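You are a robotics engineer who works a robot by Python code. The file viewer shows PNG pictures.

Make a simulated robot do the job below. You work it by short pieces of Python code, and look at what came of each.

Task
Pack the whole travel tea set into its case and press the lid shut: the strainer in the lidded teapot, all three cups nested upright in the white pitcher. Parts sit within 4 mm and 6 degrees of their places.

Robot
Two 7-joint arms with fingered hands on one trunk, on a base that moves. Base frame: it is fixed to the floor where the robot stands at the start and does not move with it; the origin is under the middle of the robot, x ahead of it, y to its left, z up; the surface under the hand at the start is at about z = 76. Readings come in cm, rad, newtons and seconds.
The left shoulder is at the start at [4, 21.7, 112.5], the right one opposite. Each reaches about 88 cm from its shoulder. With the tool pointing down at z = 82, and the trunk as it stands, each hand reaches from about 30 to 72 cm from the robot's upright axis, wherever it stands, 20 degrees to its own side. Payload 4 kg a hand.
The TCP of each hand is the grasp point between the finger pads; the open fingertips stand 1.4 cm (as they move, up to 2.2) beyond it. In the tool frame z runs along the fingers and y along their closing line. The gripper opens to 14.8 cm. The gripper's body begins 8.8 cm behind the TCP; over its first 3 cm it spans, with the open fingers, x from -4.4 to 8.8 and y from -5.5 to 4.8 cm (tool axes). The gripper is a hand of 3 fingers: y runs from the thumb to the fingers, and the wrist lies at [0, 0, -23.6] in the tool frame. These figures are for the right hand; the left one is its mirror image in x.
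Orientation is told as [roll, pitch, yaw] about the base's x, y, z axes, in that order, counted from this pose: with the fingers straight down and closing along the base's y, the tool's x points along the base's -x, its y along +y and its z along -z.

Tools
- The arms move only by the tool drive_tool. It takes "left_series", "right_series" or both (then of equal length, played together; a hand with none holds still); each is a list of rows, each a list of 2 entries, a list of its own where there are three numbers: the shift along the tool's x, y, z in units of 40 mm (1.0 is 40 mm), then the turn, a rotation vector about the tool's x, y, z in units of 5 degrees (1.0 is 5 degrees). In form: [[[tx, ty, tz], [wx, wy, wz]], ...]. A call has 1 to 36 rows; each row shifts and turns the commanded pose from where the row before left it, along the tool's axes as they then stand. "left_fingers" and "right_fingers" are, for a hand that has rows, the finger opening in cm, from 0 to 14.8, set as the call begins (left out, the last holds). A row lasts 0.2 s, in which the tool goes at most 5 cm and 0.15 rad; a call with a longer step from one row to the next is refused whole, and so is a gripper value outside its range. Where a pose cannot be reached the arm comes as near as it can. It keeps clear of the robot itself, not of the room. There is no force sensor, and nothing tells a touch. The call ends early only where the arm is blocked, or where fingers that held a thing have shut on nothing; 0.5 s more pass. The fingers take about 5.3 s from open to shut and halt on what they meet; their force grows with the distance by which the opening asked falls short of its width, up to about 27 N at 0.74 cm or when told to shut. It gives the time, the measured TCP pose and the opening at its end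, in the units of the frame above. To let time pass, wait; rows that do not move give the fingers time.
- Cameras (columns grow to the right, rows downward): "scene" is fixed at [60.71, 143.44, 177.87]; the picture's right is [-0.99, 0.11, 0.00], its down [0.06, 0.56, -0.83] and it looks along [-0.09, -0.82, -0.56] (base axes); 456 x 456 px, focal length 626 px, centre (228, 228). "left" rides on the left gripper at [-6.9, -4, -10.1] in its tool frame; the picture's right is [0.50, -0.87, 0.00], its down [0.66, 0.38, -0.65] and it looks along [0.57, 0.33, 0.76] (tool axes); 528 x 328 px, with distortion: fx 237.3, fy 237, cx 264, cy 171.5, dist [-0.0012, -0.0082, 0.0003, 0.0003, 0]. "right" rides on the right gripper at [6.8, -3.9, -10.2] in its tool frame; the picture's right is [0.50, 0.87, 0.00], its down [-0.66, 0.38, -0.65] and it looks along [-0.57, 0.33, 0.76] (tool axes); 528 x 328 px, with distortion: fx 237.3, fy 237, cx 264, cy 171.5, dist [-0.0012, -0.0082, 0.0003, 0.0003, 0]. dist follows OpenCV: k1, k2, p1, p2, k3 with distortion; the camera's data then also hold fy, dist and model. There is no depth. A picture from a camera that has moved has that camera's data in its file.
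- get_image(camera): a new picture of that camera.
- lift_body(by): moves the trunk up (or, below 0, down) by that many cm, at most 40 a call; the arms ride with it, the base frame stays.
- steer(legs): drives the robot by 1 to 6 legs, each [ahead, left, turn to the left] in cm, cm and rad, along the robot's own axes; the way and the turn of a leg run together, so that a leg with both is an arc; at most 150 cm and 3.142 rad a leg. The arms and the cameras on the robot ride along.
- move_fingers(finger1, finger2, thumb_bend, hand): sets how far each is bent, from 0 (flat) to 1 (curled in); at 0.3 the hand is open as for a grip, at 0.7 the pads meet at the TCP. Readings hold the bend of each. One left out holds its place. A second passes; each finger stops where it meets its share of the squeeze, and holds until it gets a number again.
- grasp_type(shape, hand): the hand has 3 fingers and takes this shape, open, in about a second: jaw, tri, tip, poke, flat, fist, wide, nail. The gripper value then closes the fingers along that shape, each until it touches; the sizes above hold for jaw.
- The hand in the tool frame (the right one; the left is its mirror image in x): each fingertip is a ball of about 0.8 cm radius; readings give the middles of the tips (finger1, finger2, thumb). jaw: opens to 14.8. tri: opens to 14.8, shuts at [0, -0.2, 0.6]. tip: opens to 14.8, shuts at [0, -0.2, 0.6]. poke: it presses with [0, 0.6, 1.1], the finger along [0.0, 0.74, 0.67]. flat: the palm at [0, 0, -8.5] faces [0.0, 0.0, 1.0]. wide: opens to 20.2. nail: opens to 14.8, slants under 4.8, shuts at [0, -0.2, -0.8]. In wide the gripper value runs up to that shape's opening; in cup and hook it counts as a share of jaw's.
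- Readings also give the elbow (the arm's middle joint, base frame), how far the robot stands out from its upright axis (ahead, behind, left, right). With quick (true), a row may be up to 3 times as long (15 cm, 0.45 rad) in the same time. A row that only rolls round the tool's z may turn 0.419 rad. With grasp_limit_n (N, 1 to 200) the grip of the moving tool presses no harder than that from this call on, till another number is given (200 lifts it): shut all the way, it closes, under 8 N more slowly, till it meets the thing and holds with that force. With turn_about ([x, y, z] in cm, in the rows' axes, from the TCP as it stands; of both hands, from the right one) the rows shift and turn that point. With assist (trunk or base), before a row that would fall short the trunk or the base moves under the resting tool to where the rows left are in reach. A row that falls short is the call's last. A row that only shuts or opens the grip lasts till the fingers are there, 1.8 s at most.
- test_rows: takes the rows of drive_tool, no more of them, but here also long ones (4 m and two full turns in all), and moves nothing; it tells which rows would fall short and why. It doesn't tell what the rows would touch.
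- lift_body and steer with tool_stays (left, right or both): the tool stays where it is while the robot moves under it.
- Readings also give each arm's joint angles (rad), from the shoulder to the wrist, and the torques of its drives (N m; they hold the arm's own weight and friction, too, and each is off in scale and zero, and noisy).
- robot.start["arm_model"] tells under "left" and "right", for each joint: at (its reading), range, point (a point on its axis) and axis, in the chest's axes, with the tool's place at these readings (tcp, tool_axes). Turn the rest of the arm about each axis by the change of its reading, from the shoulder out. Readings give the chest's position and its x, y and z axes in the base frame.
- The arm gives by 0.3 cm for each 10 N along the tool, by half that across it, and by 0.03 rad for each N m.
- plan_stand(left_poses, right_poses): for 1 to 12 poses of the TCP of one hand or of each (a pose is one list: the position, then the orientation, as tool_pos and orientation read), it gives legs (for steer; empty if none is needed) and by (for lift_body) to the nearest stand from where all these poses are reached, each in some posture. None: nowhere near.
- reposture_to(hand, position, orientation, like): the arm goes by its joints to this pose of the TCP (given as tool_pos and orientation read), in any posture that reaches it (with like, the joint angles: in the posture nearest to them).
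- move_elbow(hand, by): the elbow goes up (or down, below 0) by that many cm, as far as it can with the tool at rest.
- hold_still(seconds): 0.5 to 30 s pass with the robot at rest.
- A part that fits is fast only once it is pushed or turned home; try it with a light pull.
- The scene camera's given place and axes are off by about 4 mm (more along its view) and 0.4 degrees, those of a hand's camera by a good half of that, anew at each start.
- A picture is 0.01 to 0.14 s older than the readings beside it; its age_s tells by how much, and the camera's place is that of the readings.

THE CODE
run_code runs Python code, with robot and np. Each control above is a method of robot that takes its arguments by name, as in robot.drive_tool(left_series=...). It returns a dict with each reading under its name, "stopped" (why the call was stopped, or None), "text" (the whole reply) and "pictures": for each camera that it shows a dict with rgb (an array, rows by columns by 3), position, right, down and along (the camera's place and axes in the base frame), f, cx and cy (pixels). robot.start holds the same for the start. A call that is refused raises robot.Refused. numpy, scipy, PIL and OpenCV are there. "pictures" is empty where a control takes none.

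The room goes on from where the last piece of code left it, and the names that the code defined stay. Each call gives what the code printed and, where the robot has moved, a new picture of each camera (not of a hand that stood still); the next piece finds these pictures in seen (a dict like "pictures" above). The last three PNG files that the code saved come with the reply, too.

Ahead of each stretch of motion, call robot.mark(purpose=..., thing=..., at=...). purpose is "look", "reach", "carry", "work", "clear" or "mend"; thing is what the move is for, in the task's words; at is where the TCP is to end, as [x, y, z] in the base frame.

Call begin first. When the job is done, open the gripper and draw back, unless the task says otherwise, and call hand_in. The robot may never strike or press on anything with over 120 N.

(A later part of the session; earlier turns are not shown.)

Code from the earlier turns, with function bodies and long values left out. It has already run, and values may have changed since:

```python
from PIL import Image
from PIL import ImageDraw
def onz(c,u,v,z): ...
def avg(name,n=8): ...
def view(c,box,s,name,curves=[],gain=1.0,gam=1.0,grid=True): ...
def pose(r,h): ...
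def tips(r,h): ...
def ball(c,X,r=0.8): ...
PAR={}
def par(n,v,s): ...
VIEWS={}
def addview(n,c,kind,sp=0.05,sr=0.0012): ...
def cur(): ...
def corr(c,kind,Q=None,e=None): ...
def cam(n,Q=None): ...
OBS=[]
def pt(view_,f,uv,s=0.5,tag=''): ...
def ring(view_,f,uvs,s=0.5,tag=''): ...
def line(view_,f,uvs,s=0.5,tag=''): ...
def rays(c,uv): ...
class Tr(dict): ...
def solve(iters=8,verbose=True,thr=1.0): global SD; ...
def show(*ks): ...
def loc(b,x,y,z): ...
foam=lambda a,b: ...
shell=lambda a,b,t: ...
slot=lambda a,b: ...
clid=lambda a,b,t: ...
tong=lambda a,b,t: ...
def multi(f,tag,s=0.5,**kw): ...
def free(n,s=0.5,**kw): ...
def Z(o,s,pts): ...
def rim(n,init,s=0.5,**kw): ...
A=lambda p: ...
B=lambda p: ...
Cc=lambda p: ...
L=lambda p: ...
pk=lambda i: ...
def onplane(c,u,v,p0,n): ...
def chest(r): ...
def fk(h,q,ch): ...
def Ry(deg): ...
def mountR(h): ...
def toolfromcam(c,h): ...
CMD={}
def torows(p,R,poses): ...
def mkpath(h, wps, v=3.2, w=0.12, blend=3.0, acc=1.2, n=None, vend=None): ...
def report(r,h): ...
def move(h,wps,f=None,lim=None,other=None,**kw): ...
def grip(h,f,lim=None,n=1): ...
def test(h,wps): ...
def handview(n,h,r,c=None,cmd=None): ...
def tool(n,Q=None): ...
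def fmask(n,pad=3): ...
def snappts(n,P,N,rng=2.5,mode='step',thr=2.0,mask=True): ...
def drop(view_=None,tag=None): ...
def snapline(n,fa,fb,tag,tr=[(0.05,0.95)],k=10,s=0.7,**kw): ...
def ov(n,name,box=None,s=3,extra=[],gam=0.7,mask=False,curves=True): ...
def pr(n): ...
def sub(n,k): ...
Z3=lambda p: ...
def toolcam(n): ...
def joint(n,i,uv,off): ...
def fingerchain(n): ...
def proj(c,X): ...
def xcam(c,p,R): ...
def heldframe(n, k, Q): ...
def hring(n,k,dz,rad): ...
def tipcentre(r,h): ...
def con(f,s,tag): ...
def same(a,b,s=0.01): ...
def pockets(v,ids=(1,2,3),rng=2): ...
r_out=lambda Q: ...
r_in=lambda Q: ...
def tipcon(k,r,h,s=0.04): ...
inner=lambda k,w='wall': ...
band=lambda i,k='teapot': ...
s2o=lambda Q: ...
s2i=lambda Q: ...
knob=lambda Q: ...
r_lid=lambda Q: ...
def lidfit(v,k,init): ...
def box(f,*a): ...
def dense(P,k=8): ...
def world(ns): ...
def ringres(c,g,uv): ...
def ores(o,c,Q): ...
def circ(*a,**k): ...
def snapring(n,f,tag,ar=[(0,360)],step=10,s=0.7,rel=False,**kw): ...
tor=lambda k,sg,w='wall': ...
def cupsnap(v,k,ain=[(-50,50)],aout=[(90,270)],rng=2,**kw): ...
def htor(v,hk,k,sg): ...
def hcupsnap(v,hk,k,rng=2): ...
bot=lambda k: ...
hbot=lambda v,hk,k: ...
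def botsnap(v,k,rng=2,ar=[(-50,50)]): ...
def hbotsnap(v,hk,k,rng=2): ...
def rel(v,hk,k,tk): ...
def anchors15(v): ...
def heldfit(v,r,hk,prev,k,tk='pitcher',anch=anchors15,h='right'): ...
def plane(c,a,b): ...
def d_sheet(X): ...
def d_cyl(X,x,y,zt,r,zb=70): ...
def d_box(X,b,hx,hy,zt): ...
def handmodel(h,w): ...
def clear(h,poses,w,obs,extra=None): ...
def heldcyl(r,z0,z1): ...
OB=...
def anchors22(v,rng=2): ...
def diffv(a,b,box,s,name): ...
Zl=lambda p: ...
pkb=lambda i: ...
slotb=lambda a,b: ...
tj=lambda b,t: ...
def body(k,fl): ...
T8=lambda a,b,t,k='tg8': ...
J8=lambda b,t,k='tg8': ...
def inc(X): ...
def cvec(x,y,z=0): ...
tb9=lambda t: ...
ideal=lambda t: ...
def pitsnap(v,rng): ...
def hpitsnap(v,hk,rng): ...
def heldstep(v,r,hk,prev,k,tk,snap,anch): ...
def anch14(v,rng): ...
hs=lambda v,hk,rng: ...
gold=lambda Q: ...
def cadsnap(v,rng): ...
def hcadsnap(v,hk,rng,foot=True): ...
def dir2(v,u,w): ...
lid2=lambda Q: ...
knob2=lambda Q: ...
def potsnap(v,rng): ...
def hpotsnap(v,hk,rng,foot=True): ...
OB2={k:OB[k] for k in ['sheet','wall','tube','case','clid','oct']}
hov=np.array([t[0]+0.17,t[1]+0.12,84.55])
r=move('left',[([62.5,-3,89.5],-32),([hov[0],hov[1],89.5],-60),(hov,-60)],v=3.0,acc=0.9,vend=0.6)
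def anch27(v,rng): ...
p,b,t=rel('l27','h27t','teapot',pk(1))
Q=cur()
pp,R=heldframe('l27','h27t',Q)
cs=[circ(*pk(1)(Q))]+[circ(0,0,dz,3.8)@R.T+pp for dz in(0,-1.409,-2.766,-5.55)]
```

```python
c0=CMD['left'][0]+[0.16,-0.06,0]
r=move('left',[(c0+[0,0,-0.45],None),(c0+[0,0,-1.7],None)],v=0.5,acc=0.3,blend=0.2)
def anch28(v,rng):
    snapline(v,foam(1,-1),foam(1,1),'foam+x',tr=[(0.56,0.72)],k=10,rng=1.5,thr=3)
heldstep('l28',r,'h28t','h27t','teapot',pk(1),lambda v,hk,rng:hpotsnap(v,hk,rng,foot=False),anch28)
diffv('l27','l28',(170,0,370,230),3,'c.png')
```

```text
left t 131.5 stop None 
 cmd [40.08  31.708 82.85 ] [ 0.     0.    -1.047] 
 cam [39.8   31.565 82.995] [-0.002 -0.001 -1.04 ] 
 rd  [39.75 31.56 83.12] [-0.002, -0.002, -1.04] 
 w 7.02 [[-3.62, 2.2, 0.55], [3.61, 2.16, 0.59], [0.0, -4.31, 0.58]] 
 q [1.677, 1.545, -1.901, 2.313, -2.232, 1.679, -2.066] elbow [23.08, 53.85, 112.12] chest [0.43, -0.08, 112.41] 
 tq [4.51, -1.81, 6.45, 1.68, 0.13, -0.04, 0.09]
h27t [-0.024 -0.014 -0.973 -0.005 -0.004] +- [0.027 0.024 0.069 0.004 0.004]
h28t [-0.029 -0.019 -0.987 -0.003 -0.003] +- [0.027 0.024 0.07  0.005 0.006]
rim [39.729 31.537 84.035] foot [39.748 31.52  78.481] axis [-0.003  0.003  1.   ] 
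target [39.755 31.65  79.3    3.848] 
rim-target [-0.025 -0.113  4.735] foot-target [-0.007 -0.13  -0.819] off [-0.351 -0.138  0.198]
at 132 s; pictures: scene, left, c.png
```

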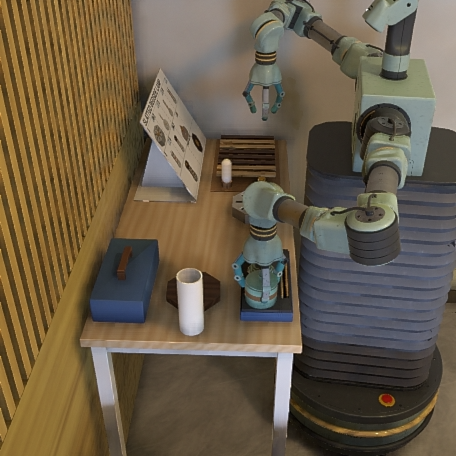

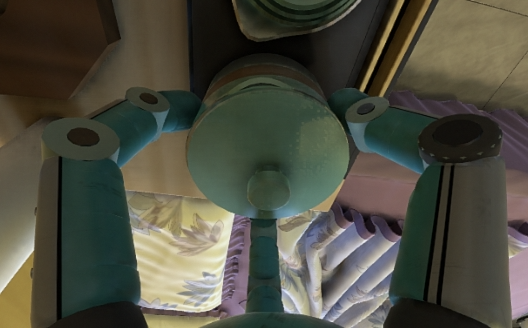

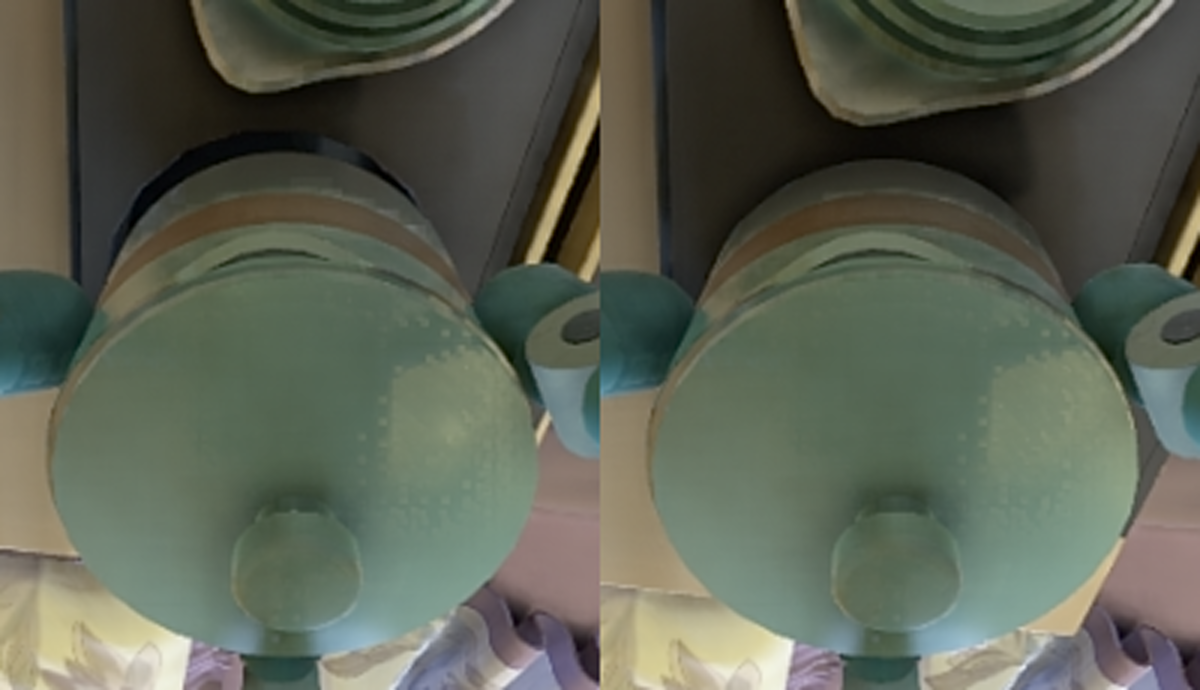

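```python
r=move('left',[(CMD['left'][0]+[0,0.07,-0.4],None),(CMD['left'][0]+[0,0.1,-1.85],None)],v=0.6,acc=0.3,blend=0.2)
def anch29(v,rng):
    snapline(v,foam(1,-1),foam(1,1),'foam+x',tr=[(0.6,0.73)],k=10,rng=1.5,thr=3)
heldstep('l29',r,'h29t','h28t','teapot',pk(1),lambda v,hk,rng:hpotsnap(v,hk,rng,foot=False),anch29)
diffv('l28','l29',(170,0,370,230),3,'c.png')
addview('s22',avg('scene',4),'scene'); Q=cur();pp,R=heldframe('l29','h29t',Q)
cs=[circ(*pk(1)(Q)),dense(box(foam))]+[circ(0,0,dz,3.8)@R.T+pp for dz in(0,)]
view(cam('s22'),(230,245,300,325),12,'b.png',cs,gam=0.6)
```

```text
left t 133.2 stop None 
 cmd [40.08  31.808 81.   ] [ 0.     0.    -1.047] 
 cam [39.693 31.555 81.238] [-0.001  0.001 -1.038] 
 rd  [39.71 31.65 81.25] [-0.001, 0.0, -1.04] 
 w 7.02 [[-3.62, 2.2, 0.55], [3.61, 2.16, 0.59], [0.0, -4.31, 0.58]] 
 q [1.63, 1.534, -1.927, 2.3, -2.251, 1.607, -2.028] elbow [23.79, 53.62, 111.82] chest [0.44, -0.09, 112.41] 
 tq [4.62, -0.72, 5.9, 1.17, 0.19, -0.05, 0.01]
h28t [-0.028 -0.019 -0.983 -0.003 -0.004] +- [0.026 0.023 0.069 0.005 0.006]
h29t [-0.042 -0.001 -1.023 -0.004 -0.009] +- [0.026 0.023 0.069 0.005 0.006]
rim [39.704 31.568 82.262] foot [39.743 31.539 76.714] axis [-0.007  0.005  1.   ] 
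target [39.756 31.649 79.301  3.848] 
rim-target [-0.052 -0.081  2.961] foot-target [-0.012 -0.11  -2.587] off [-0.399 -0.203  0.239]
at 133 s; pictures: scene, left, c.png, b.png
```

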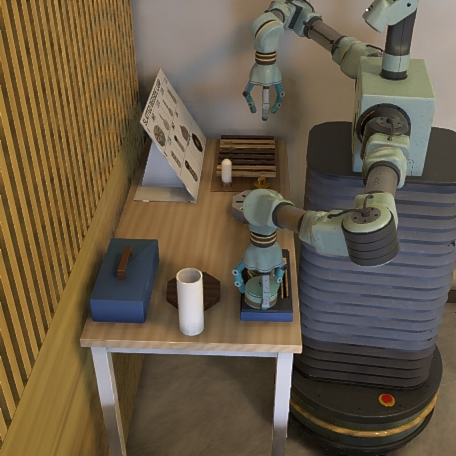

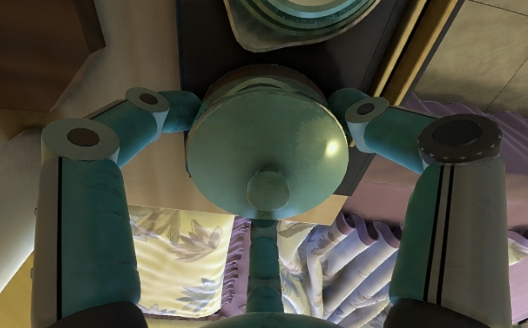

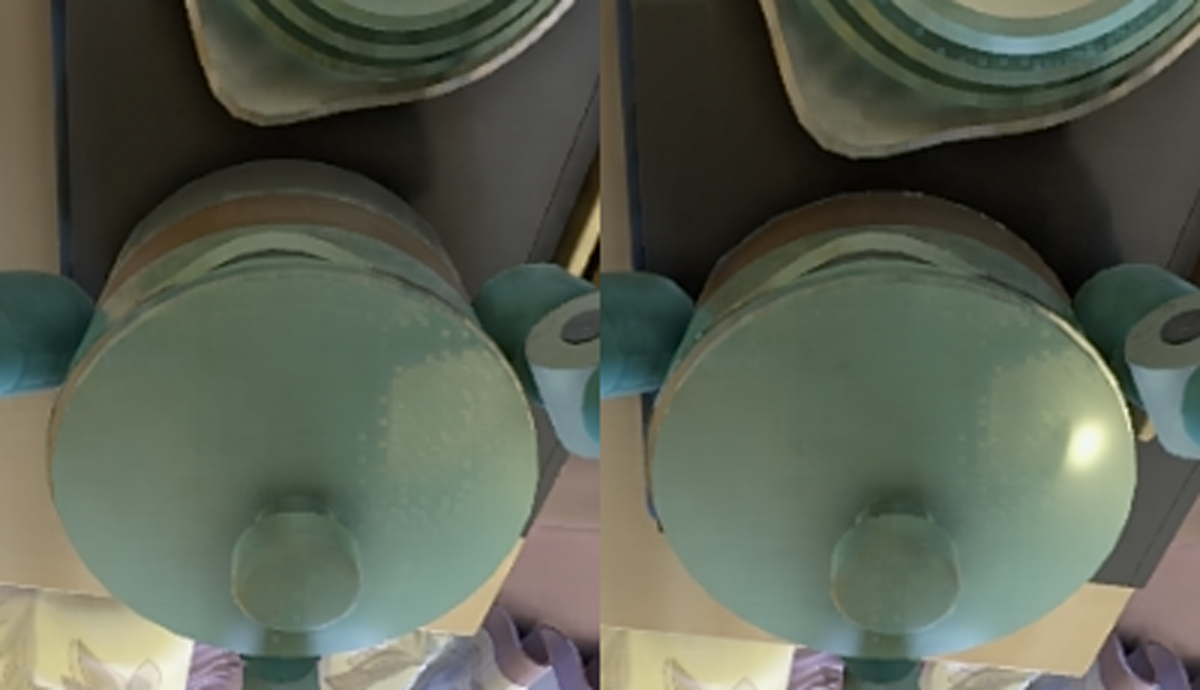

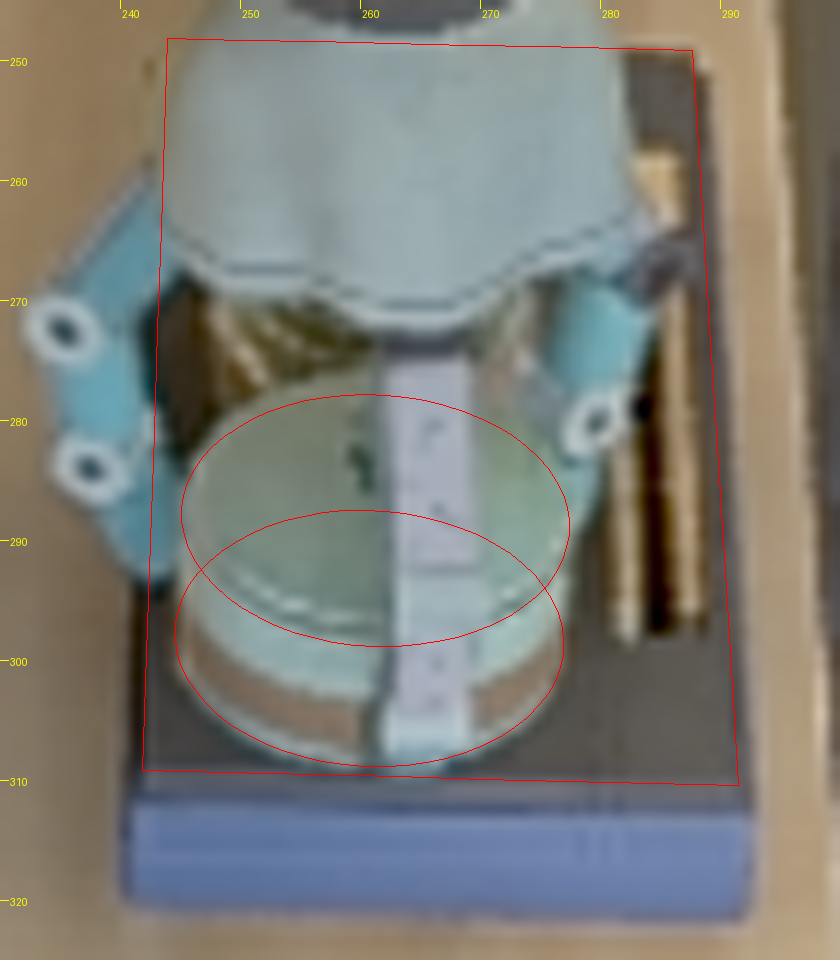

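```python
Q=cur(); hc=np.r_[Q['clid'][:2],84.5]
addview('s23',avg('scene',16),'scene')
L=[]
for v in VIEWS:
    c=cam(v); d=hc-c['position']
    if d@c['along']>0:
        u=proj(c,hc[None])[0]; H,W=c['rgb'].shape[:2]
        if 0<u[0]<W and 0<u[1]<H and v[0]!='s': L.append(v); print(v,u.round(0),np.linalg.norm(d).round(0),end=' | ')
ims=[]
for v in L+['s23']:
    c=cam(v);u=proj(c,hc[None])[0].astype(int); H,W=c['rgb'].shape[:2]
    x0=int(np.clip(u[0]-40,0,W-80));y0=int(np.clip(u[1]-30,0,H-60))
    im=view(c,(x0,y0,x0+80,y0+60),2,'t.png',gam=0.6,grid=False); ImageDraw.Draw(im).text((2,2),v,fill='yellow'); ims.append(im)
n=8; M=Image.new('RGB',(160*n,120*((len(ims)+n-1)//n)))
for i,im in enumerate(ims): M.paste(im,(160*(i%n),120*(i//n)))
M.save('a.png')
view(cam('s23'),(85,230,170,330),10,'b.png',gam=0.6)
```

```text
r0 [328. 235.] 55.0 | r1 [132. 327.] 46.0 | r12 [270. 319.] 34.0 | l1 [443. 151.] 45.0 | r15 [351. 316.] 38.0 | l3 [442. 150.] 45.0 | r31 [ 49. 232.] 63.0 | l23 [ 91. 285.] 34.0 | l26 [ 75. 309.] 33.0 |
at 133 s; pictures: t.png, a.png, b.png
```

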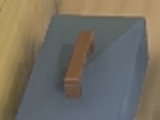

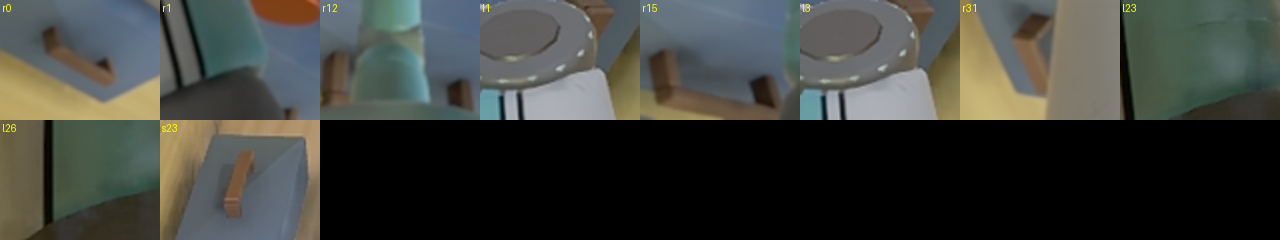

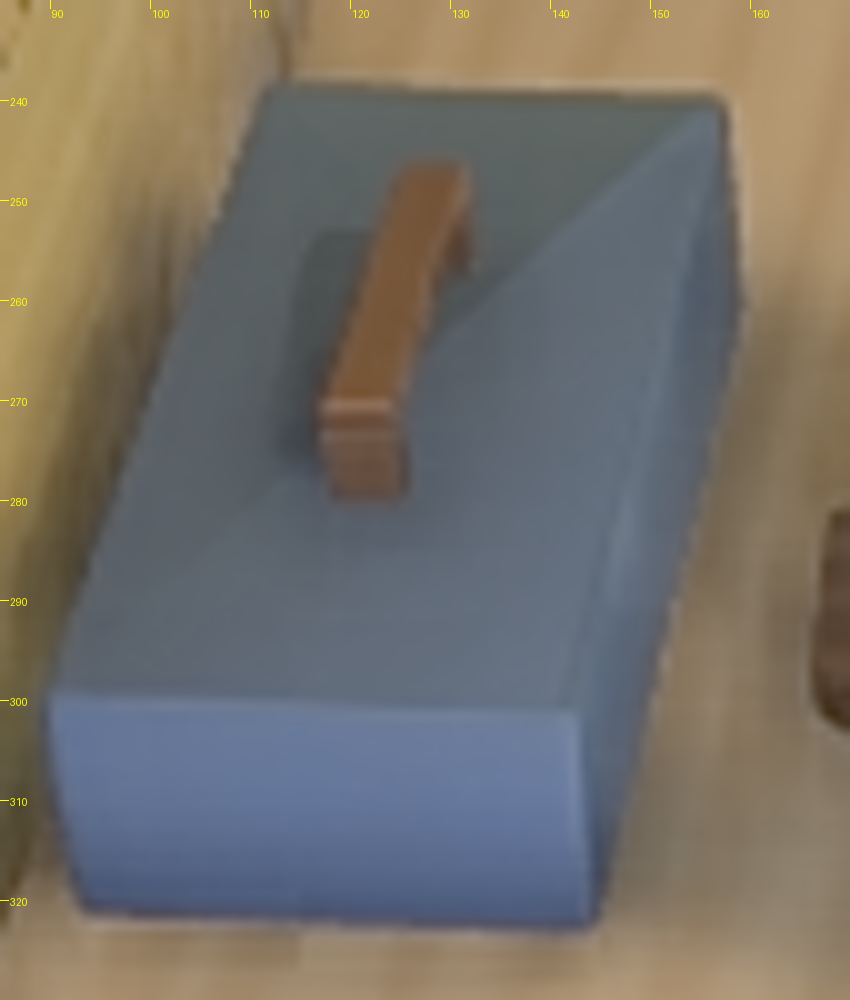

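```python
par('hdl',[0.8,4.6,2.8,0.9,1.0],np.array([.3,.5,.5,.3,.3]))  # half width, half length, top above lid top, bar thickness, post length
hd=lambda a,b,t:(lambda Q:loc(Q['clid'],a*Q['hdl'][0],b*Q['hdl'][1],Q['tz'][0]+Q['clidh'][0]+{0:0,1:Q['hdl'][2]-Q['hdl'][3],2:Q['hdl'][2]}[t]))
def lidcurves(Q=None):
    Q=Q or cur(); cs=[]
    for t in(0,1): cs.append(dense(np.array([clid(a,b,t)(Q) for a,b in[(1,1),(1,-1),(-1,-1),(-1,1),(1,1)]])))
    for t in(1,2): cs.append(dense(np.array([hd(a,b,t)(Q) for a,b in[(1,1),(1,-1),(-1,-1),(-1,1),(1,1)]])))
    for a in(1,-1):
        for b in(1,-1): cs.append(np.array([hd(a,b,0)(Q),hd(a,b,2)(Q)])); cs.append(np.array([clid(a,b,0)(Q),clid(a,b,1)(Q)]))
    return cs
view(cam('r15'),(240,200,460,328),5,'a.png',lidcurves(),gam=0.6)
view(cam('r0'),(260,170,390,270),8,'b.png',lidcurves(),gam=0.6)
view(cam('s23'),(85,230,170,330),10,'c.png',lidcurves(),gam=0.6)
print([(o[0],o[1],o[5]) for o in OBS if 'lid' in str(o[5]) and o[0]!='ring'])
```

```text
[]
at 133 s; pictures: a.png, b.png, c.png
```

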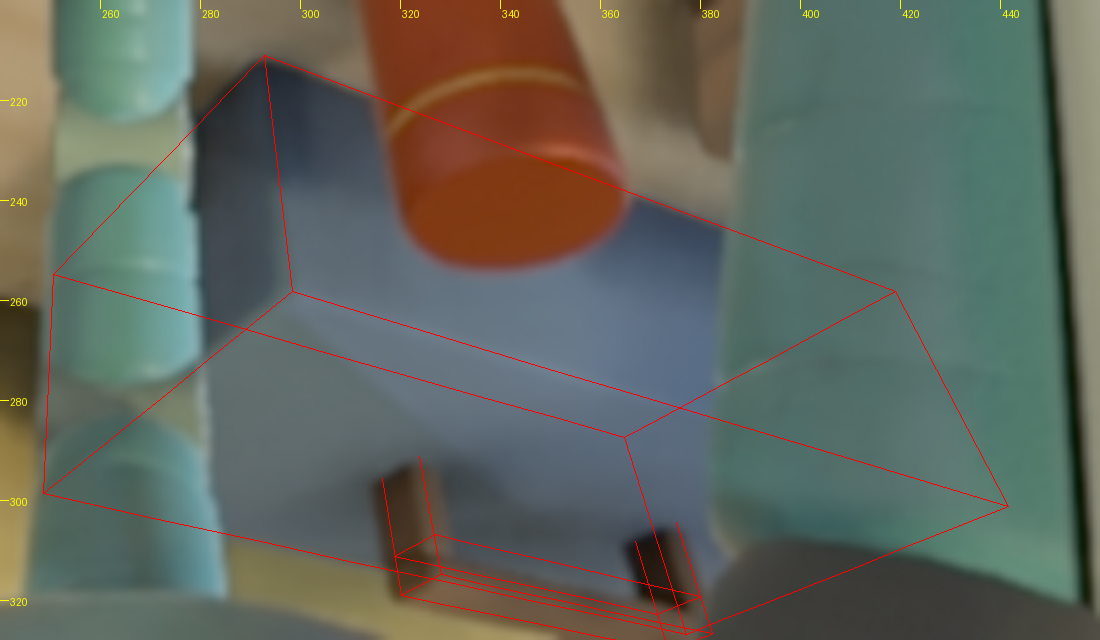

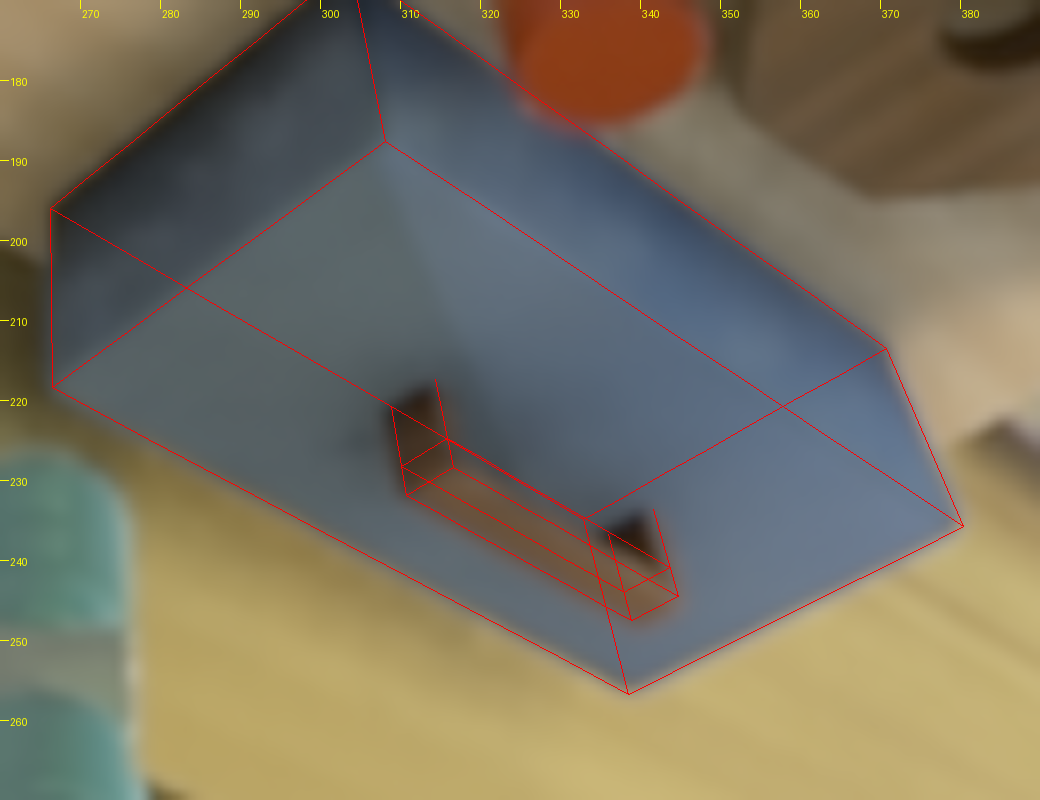

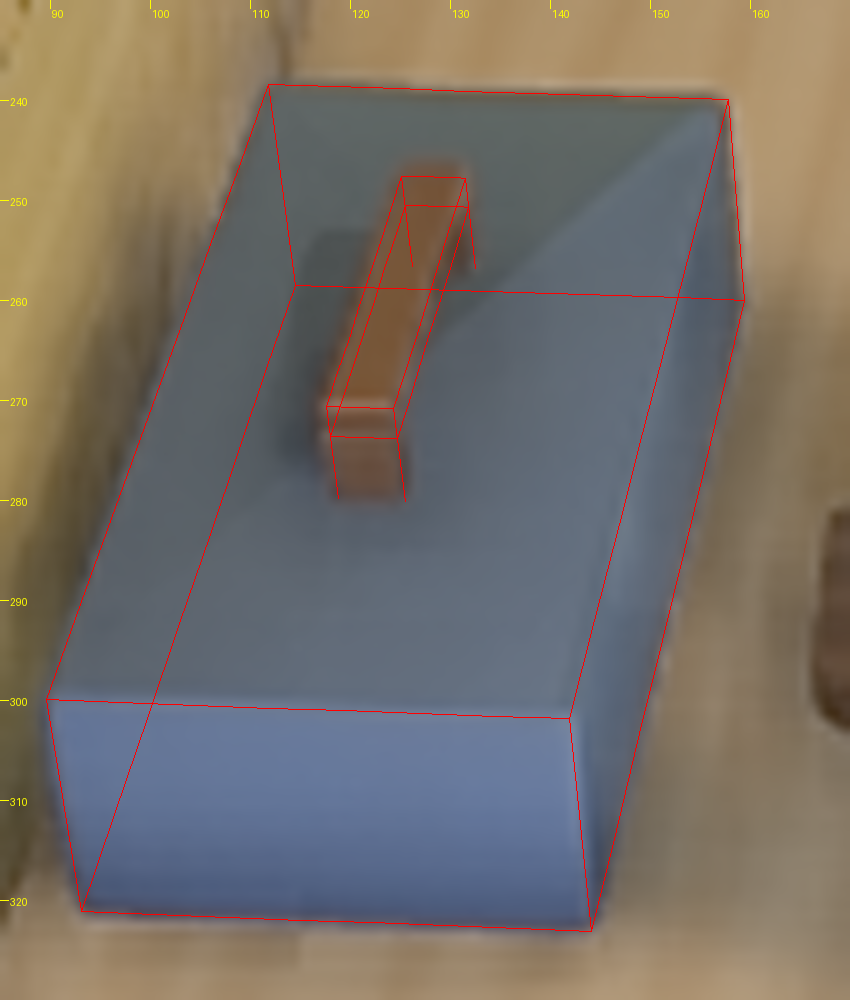

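```python
PAR['hdl'][0]=np.array([0.9,4.7,3.0,1.0,1.0]);PAR['hdl'][1]=PAR['hdl'][0].copy()
Q=cur(); yl=np.degrees(Q['clid'][2])+90; print(yl)
g=loc(Q['clid'],-0.5,0,85.7); print(g)
c0=CMD['left'][0]
wps=[(c0+[0,0,10],-58),([g[0]+0.15,g[1]+0.1,92],yl)]
P=mkpath('left',wps,w=0.14); print(len(P))
OB2['pot']=lambda X:d_cyl(X,39.72,31.56,82.8,3.8); OB2['knob']=lambda X:d_cyl(X,39.72,31.5,84.6,0.9)
print(clear('left',P,8.6,OB2))
print(clear('left',[(g,Ry(yl))],5,OB2),clear('left',[(g+[0,0,6],Ry(yl))],8.6,{'wall':OB['wall']}))
gc=loc(Q['case'],-0.5,0,88.5); yc=np.degrees(Q['case'][2])+90
test('left',[(c0+[0,0,10],-58),((c0+g)/2+[0,0,8],10),([g[0],g[1],92],yl),(g,yl),(g+[0,0,11],yl),(gc+[0,0,8],yc),(gc,yc),(gc-[0,0,3],yc)])
view(avg('right',8),(0,0,528,328),2,'a.png',gam=0.7)
```

```text
79.98027915968592
[70.932 20.471 85.7  ]
23
{'sheet': (34.14, 'j1', 22), 'wall': (2.5, 'j2', 22), 'tube': (2.1, 'j0', 10), 'case': (0.94, 'f2', 0), 'clid': (7.47, 'f2', 16), 'oct': (4.87, 'f0', 0), 'pit': (2.32, 'j2', 0), 'spout': (3.39, 'f0', 0), 'cad': (9.13, 'cam', 0), 'pot': (0.0, 'f2', 0), 'knob': (2.87, 'f2', 0)}
{'sheet': (34.77, 'j1', 0), 'wall': (3.43, 'j2', 0), 'tube': (11.59, 'j0', 0), 'case': (25.09, 'j1', 0), 'clid': (1.44, 'f0', 0), 'oct': (9.9, 'f0', 0), 'pit': (25.75, 'j1', 0), 'spout': (27.44, 'j0', 0), 'cad': (26.89, 'j1', 0), 'pot': (25.41, 'j0', 0), 'knob': (27.84, 'j0', 0)} {'wall': (2.63, 'j2', 0)}
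every row is in reach
left fingertips at the last pose, as now bent (base frame): [[34.8, 28.0, 85.2], [33.6, 20.8, 85.2], [40.6, 23.4, 85.2]]
at 133 s; pictures: scene, a.png
```

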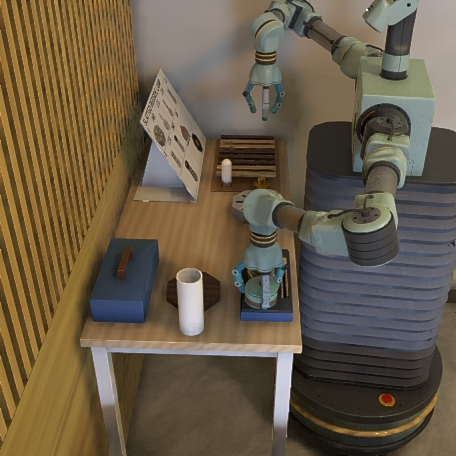

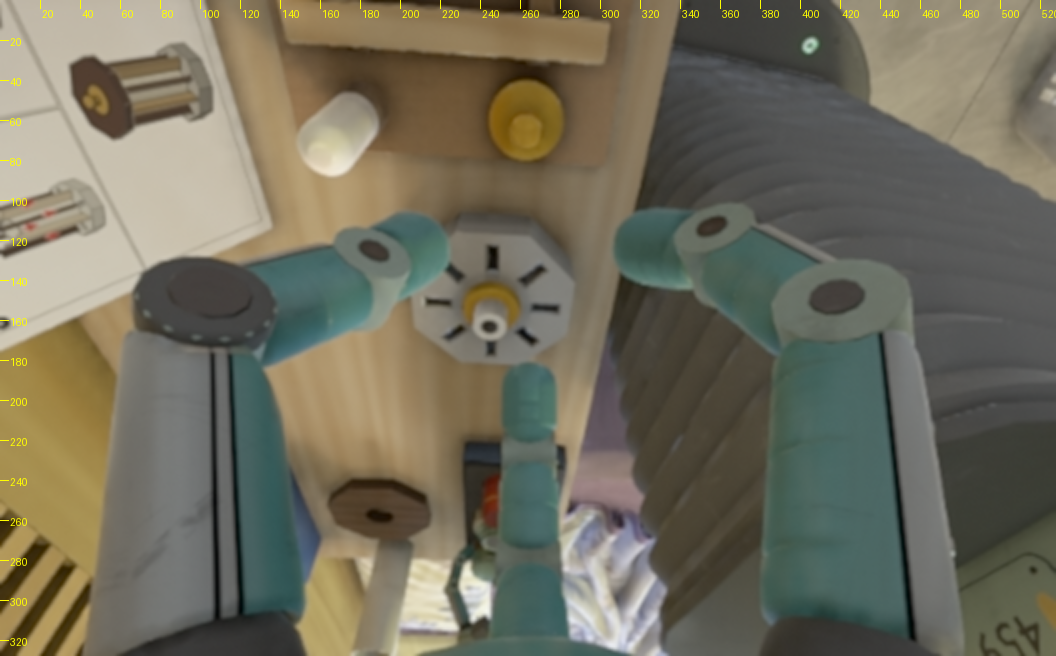

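```python
c0=CMD['left'][0].copy()
robot.mark(purpose='clear',thing='lidded teapot',at=[float(x) for x in c0+[0,0,7.5]])
r=grip('left',8.8)
handview('l30',  'left',r)
r=move('left',[(c0+[-0.1,0,7.5],None)])
handview('l31','left',r); addview('s24',avg('scene',16),'scene')
Q=cur();pp,R=heldframe('l29','h29t',Q)
cs=[circ(*pk(1)(Q)),dense(box(foam))]+[circ(*Q['lidrel'],Q['lid'][3])@R.T+pp,circ(*(Q['lidrel']+[0,0,Q['knob'][0]]),Q['knob'][1])@R.T+pp,circ(0,0,-1.409,3.82)@R.T+pp]
view(cam('l31'),(130,0,400,200),4,'a.png',cs,gam=0.6)
view(cam('s24'),(225,230,305,330),10,'b.png',cs,gam=0.6)
```

```text
left t 134.4 stop None 
 cmd [40.08  31.808 81.   ] [ 0.     0.    -1.047] 
 cam [39.718 31.579 81.203] [-0.001  0.001 -1.038] 
 rd  [39.73 31.67 81.22] [-0.001, 0.0, -1.04] 
 w 8.74 [[-4.51, 2.62, 0.64], [4.54, 2.49, 0.63], [-0.04, -5.15, 0.63]] 
 q [1.628, 1.534, -1.927, 2.297, -2.25, 1.606, -2.03] elbow [23.79, 53.62, 111.82] chest [0.42, -0.11, 112.41] 
 tq [4.16, -0.18, 6.41, 1.06, 0.03, -0.02, -0.01]
left t 135.8 stop None 
 cmd [39.98  31.808 88.5  ] [ 0.     0.    -1.047] 
 cam [39.66  31.473 88.635] [-0.002 -0.002 -1.037] 
 rd  [39.65 31.63 88.71] [-0.001, 0.0, -1.04] 
 w 8.75 [[-4.51, 2.62, 0.64], [4.54, 2.49, 0.63], [-0.04, -5.15, 0.63]] 
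 q [1.754, 1.564, -1.758, 2.33, -2.183, 1.901, -2.182] elbow [22.61, 54.05, 112.33] chest [0.42, -0.11, 112.41] 
 tq [4.66, -2.24, 5.94, 0.45, 0.14, 0.08, -0.03]
at 136 s; pictures: scene, left, a.png, b.png
```

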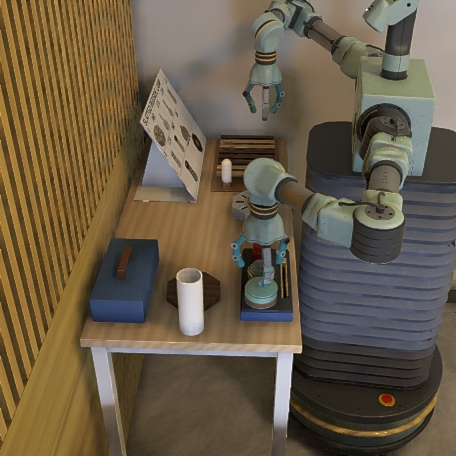

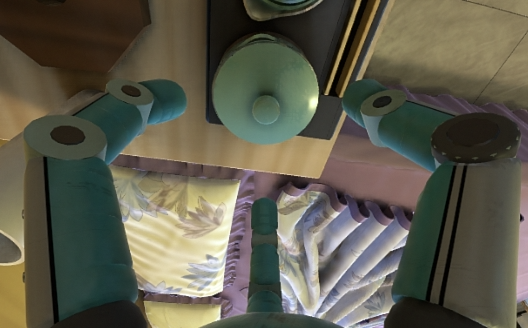

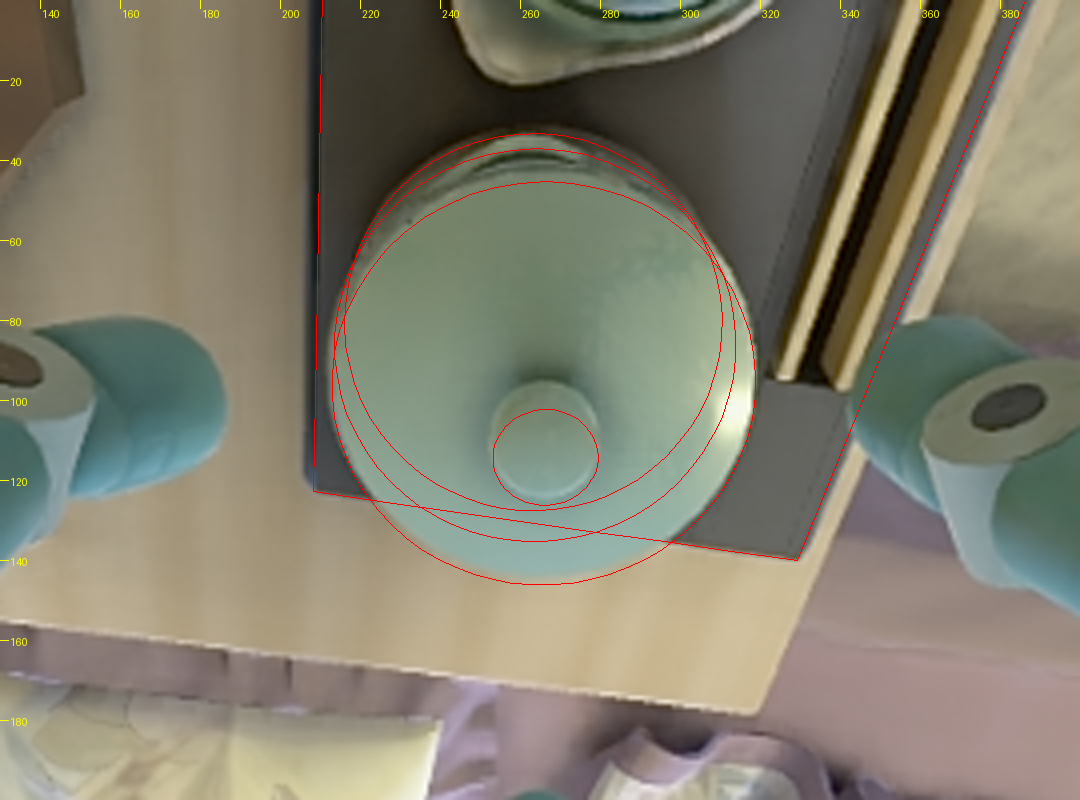

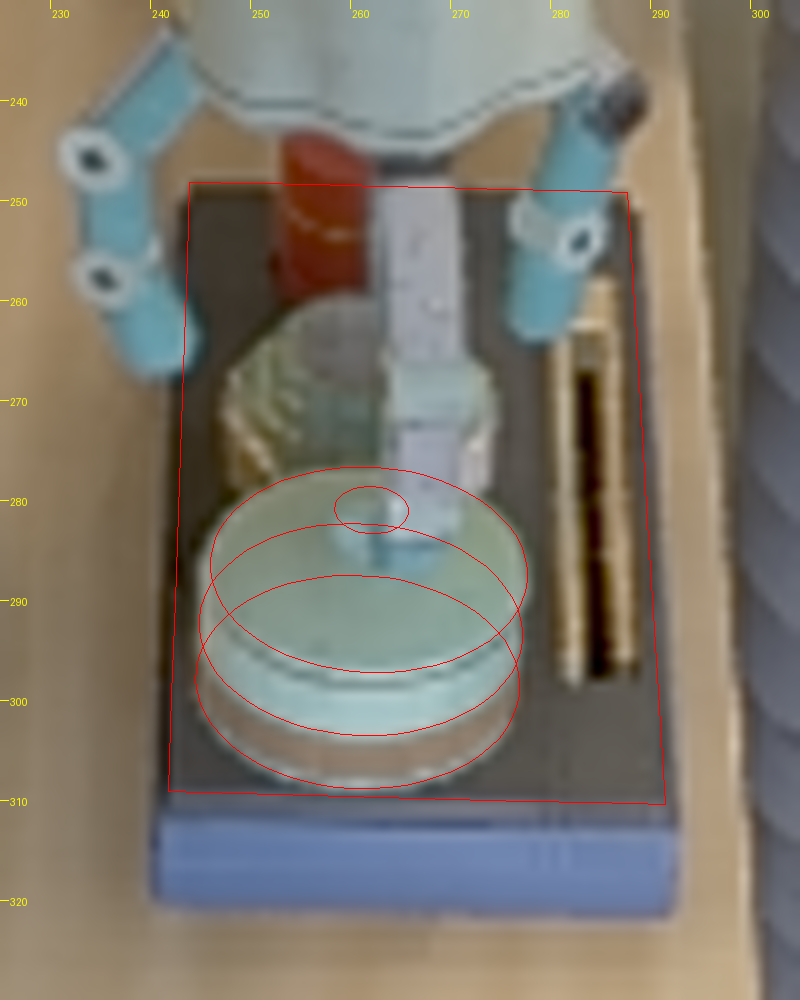

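```python
v='l31'
snapline(v,foam(1,-1),foam(1,1),'foam+x',tr=[(0.55,0.98)],k=14,rng=1.5,thr=3)
snapline(v,foam(-1,-1),foam(-1,1),'foam-x',tr=[(0.89,0.99)],k=6,rng=2,thr=6)
snapline(v,foam(-1,1),foam(1,1),'foam+y',tr=[(0.02,0.22),(0.9,0.98)],k=5,rng=2,thr=6)
solve(verbose=False,iters=2); show('case','foam','shell')
Q=cur(); yl=np.degrees(Q['clid'][2])+90; g=loc(Q['clid'],-0.5,0,85.7)
robot.mark(purpose='reach',thing='case lid',at=[float(x) for x in g])
c0=CMD['left'][0].copy()
wps=[([55,22.5,92],15),([g[0]+0.2,g[1]+0.1,90.5],yl-0.3)]
P=mkpath('left',wps,w=0.14,blend=8); print(len(P),clear('left',P,8.0,OB2))
r=move('left',wps,f=5.5,w=0.14,blend=8)
handview('l32','left',r); addview('s25',avg('scene',8),'scene')
view(cam('l32'),(0,0,528,328),2,'a.png',lidcurves()+world([]),gam=0.6)
```

```text
case [37.162 24.136 -0.159] +- [0.02  0.023 0.001]
foam [ 5.769 11.948  3.341] +- [0.012 0.019 0.03 ]
shell [ 6.04  12.124  2.807] +- [0.042 0.057 0.159]
20 {'sheet': (34.24, 'j1', 19), 'wall': (2.56, 'j2', 19), 'tube': (4.27, 'j0', 6), 'case': (7.78, 'f2', 0), 'clid': (6.24, 'f0', 19), 'oct': (10.31, 'f0', 2), 'pit': (4.71, 'f2', 1), 'spout': (6.31, 'f2', 2), 'cad': (8.78, 'f2', 3), 'pot': (4.35, 'f2', 0), 'knob': (3.89, 'f2', 0)}
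left t 140.4 stop None 
 cmd [71.128 20.573 90.5  ] [0.    0.    1.391] 
 cam [70.962 20.324 90.574] [ 0.002 -0.002  1.392] 
 rd  [70.78 20.49 90.84] [0.002, -0.002, 1.392] 
 w 5.49 [[-3.01, 1.85, 0.61], [2.95, 1.79, 0.63], [0.01, -3.5, 0.64]] 
 q [1.62, 0.668, -1.604, 0.894, -2.173, 1.939, -0.311] elbow [44.53, 31.17, 114.01] chest [0.48, -0.07, 112.55] 
 tq [14.11, -0.77, 4.8, 0.57, 0.06, 0.06, 0.01]
at 140 s; pictures: scene, left, a.png
```

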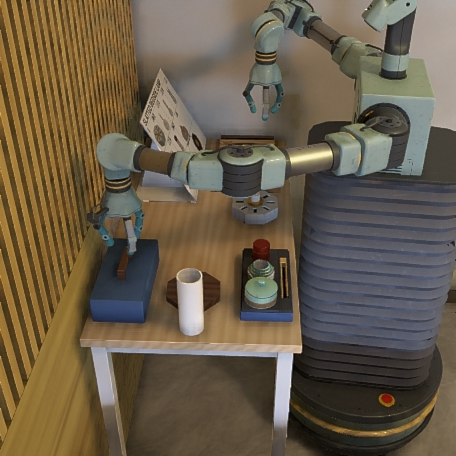

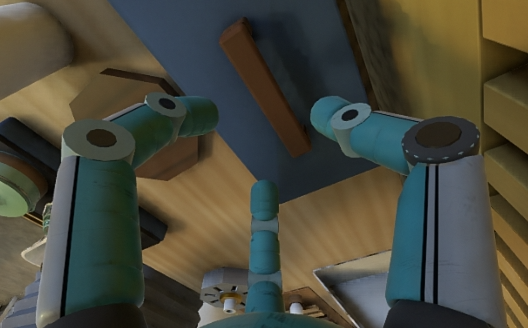

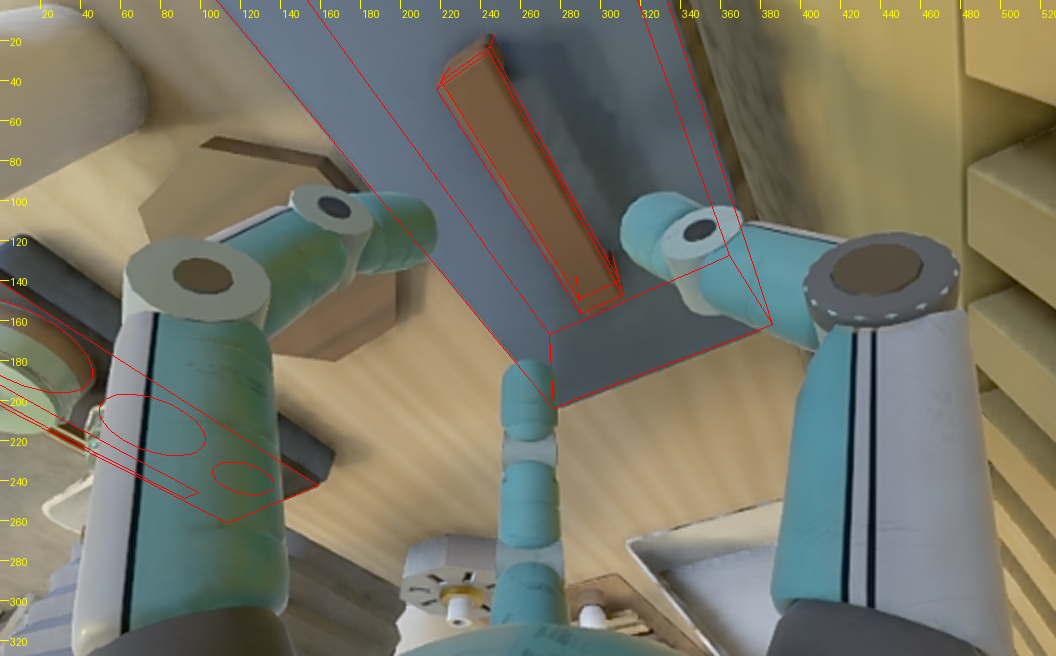

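```python
Q=cur()
old=[(o[0],o[1],o[5]) for o in OBS if o[1] and (lambda T:(ores(o,cam(o[1]),T),'clid' in T.used)[1])((lambda T:(setattr(T,'used',set()),T)[1])(Tr(Q)))]
print(old)
v='l32'
snapline(v,clid(-1,1,1),clid(-1,-1,1),'L-x',tr=[(0.12,0.4),(0.62,0.85)],k=10,rng=3,thr=4)
snapline(v,clid(1,1,1),clid(1,-1,1),'L+x',tr=[(0.38,0.7)],k=14,rng=3,thr=3)
snapline(v,clid(-1,-1,1),clid(1,-1,1),'L-y',tr=[(0.08,0.85)],k=14,rng=3,thr=4)
snapline(v,hd(-1,1,2),hd(-1,-1,2),'H-x',k=12,rng=3,thr=3,mask=False)
snapline(v,hd(-1,-1,2),hd(1,-1,2),'H-y',tr=[(0.2,0.8)],k=4,rng=3,thr=3,mask=False)
snapline(v,hd(1,1,1),hd(1,-1,1),'H+x',tr=[(0.2,0.7)],k=10,rng=3,thr=3,mask=False)
ov(v,'a.png',(170,0,400,215),5,gam=0.55,curves=False)
v='s24'
snapline(v,clid(1,1,1),clid(1,-1,1),'L+x',k=14,rng=2,thr=4)
snapline(v,clid(-1,-1,1),clid(1,-1,1),'L-y',k=10,rng=2,thr=4)
snapline(v,clid(-1,1,0),clid(-1,-1,0),'Lb-x',k=14,rng=2,thr=4)
snapline(v,clid(-1,1,0),clid(1,1,0),'Lb+y',k=10,rng=2,thr=4)
snapline(v,clid(-1,1,1),clid(1,1,1),'L+y',k=10,rng=2,thr=2,s=1.2)
snapline(v,clid(1,1,0),clid(1,1,1),'Lv1',tr=[(0.15,0.85)],k=5,rng=2,thr=3)
snapline(v,clid(-1,-1,0),clid(-1,-1,1),'Lv2',tr=[(0.15,0.85)],k=5,rng=2,thr=3)
snapline(v,hd(1,1,2),hd(1,-1,2),'H+x',k=8,rng=2,thr=3)
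snapline(v,hd(-1,-1,2),hd(1,-1,2),'H-y',tr=[(0.3,0.7)],k=3,rng=2,thr=3)
ov(v,'b.png',(85,230,170,330),10,gam=0.6)
```

```text
[('pt', 's0', 'L'), ('pt', 'r0', 'L'), ('pt', 's0', 'L'), ('pt', 'r0', 'L'), ('pt', 's0', 'L'), ('pt', 'r0', 'L'), ('pt', 's0', 'L'), ('pt', 'r0', 'L'), ('pt', 'r0', 'L'), ('pt', 'r0', 'L'), ('pt', 'r0', 'L'), ('pt', 's0', 'L'), ('pt', 's0', 'L'), ('pt', 'r4', 'L'), ('pt', 'r4', 'L'), ('pt', 'r5', 'L'), ('pt', 'r5', 'L'), ('pt', 'r9', 'L'), ('pt', 'r12', 'L'), ('pt', 'l1', 'L'), ('pt', 'r12', 'L'), ('pt', 'l1', 'L'), ('pt', 'r12', 'L'), ('pt', 'l1', 'L'), ('pt', 'l1', 'L'), ('pt', 'l1', 'L')]
at 140 s; pictures: a.png, b.png
```

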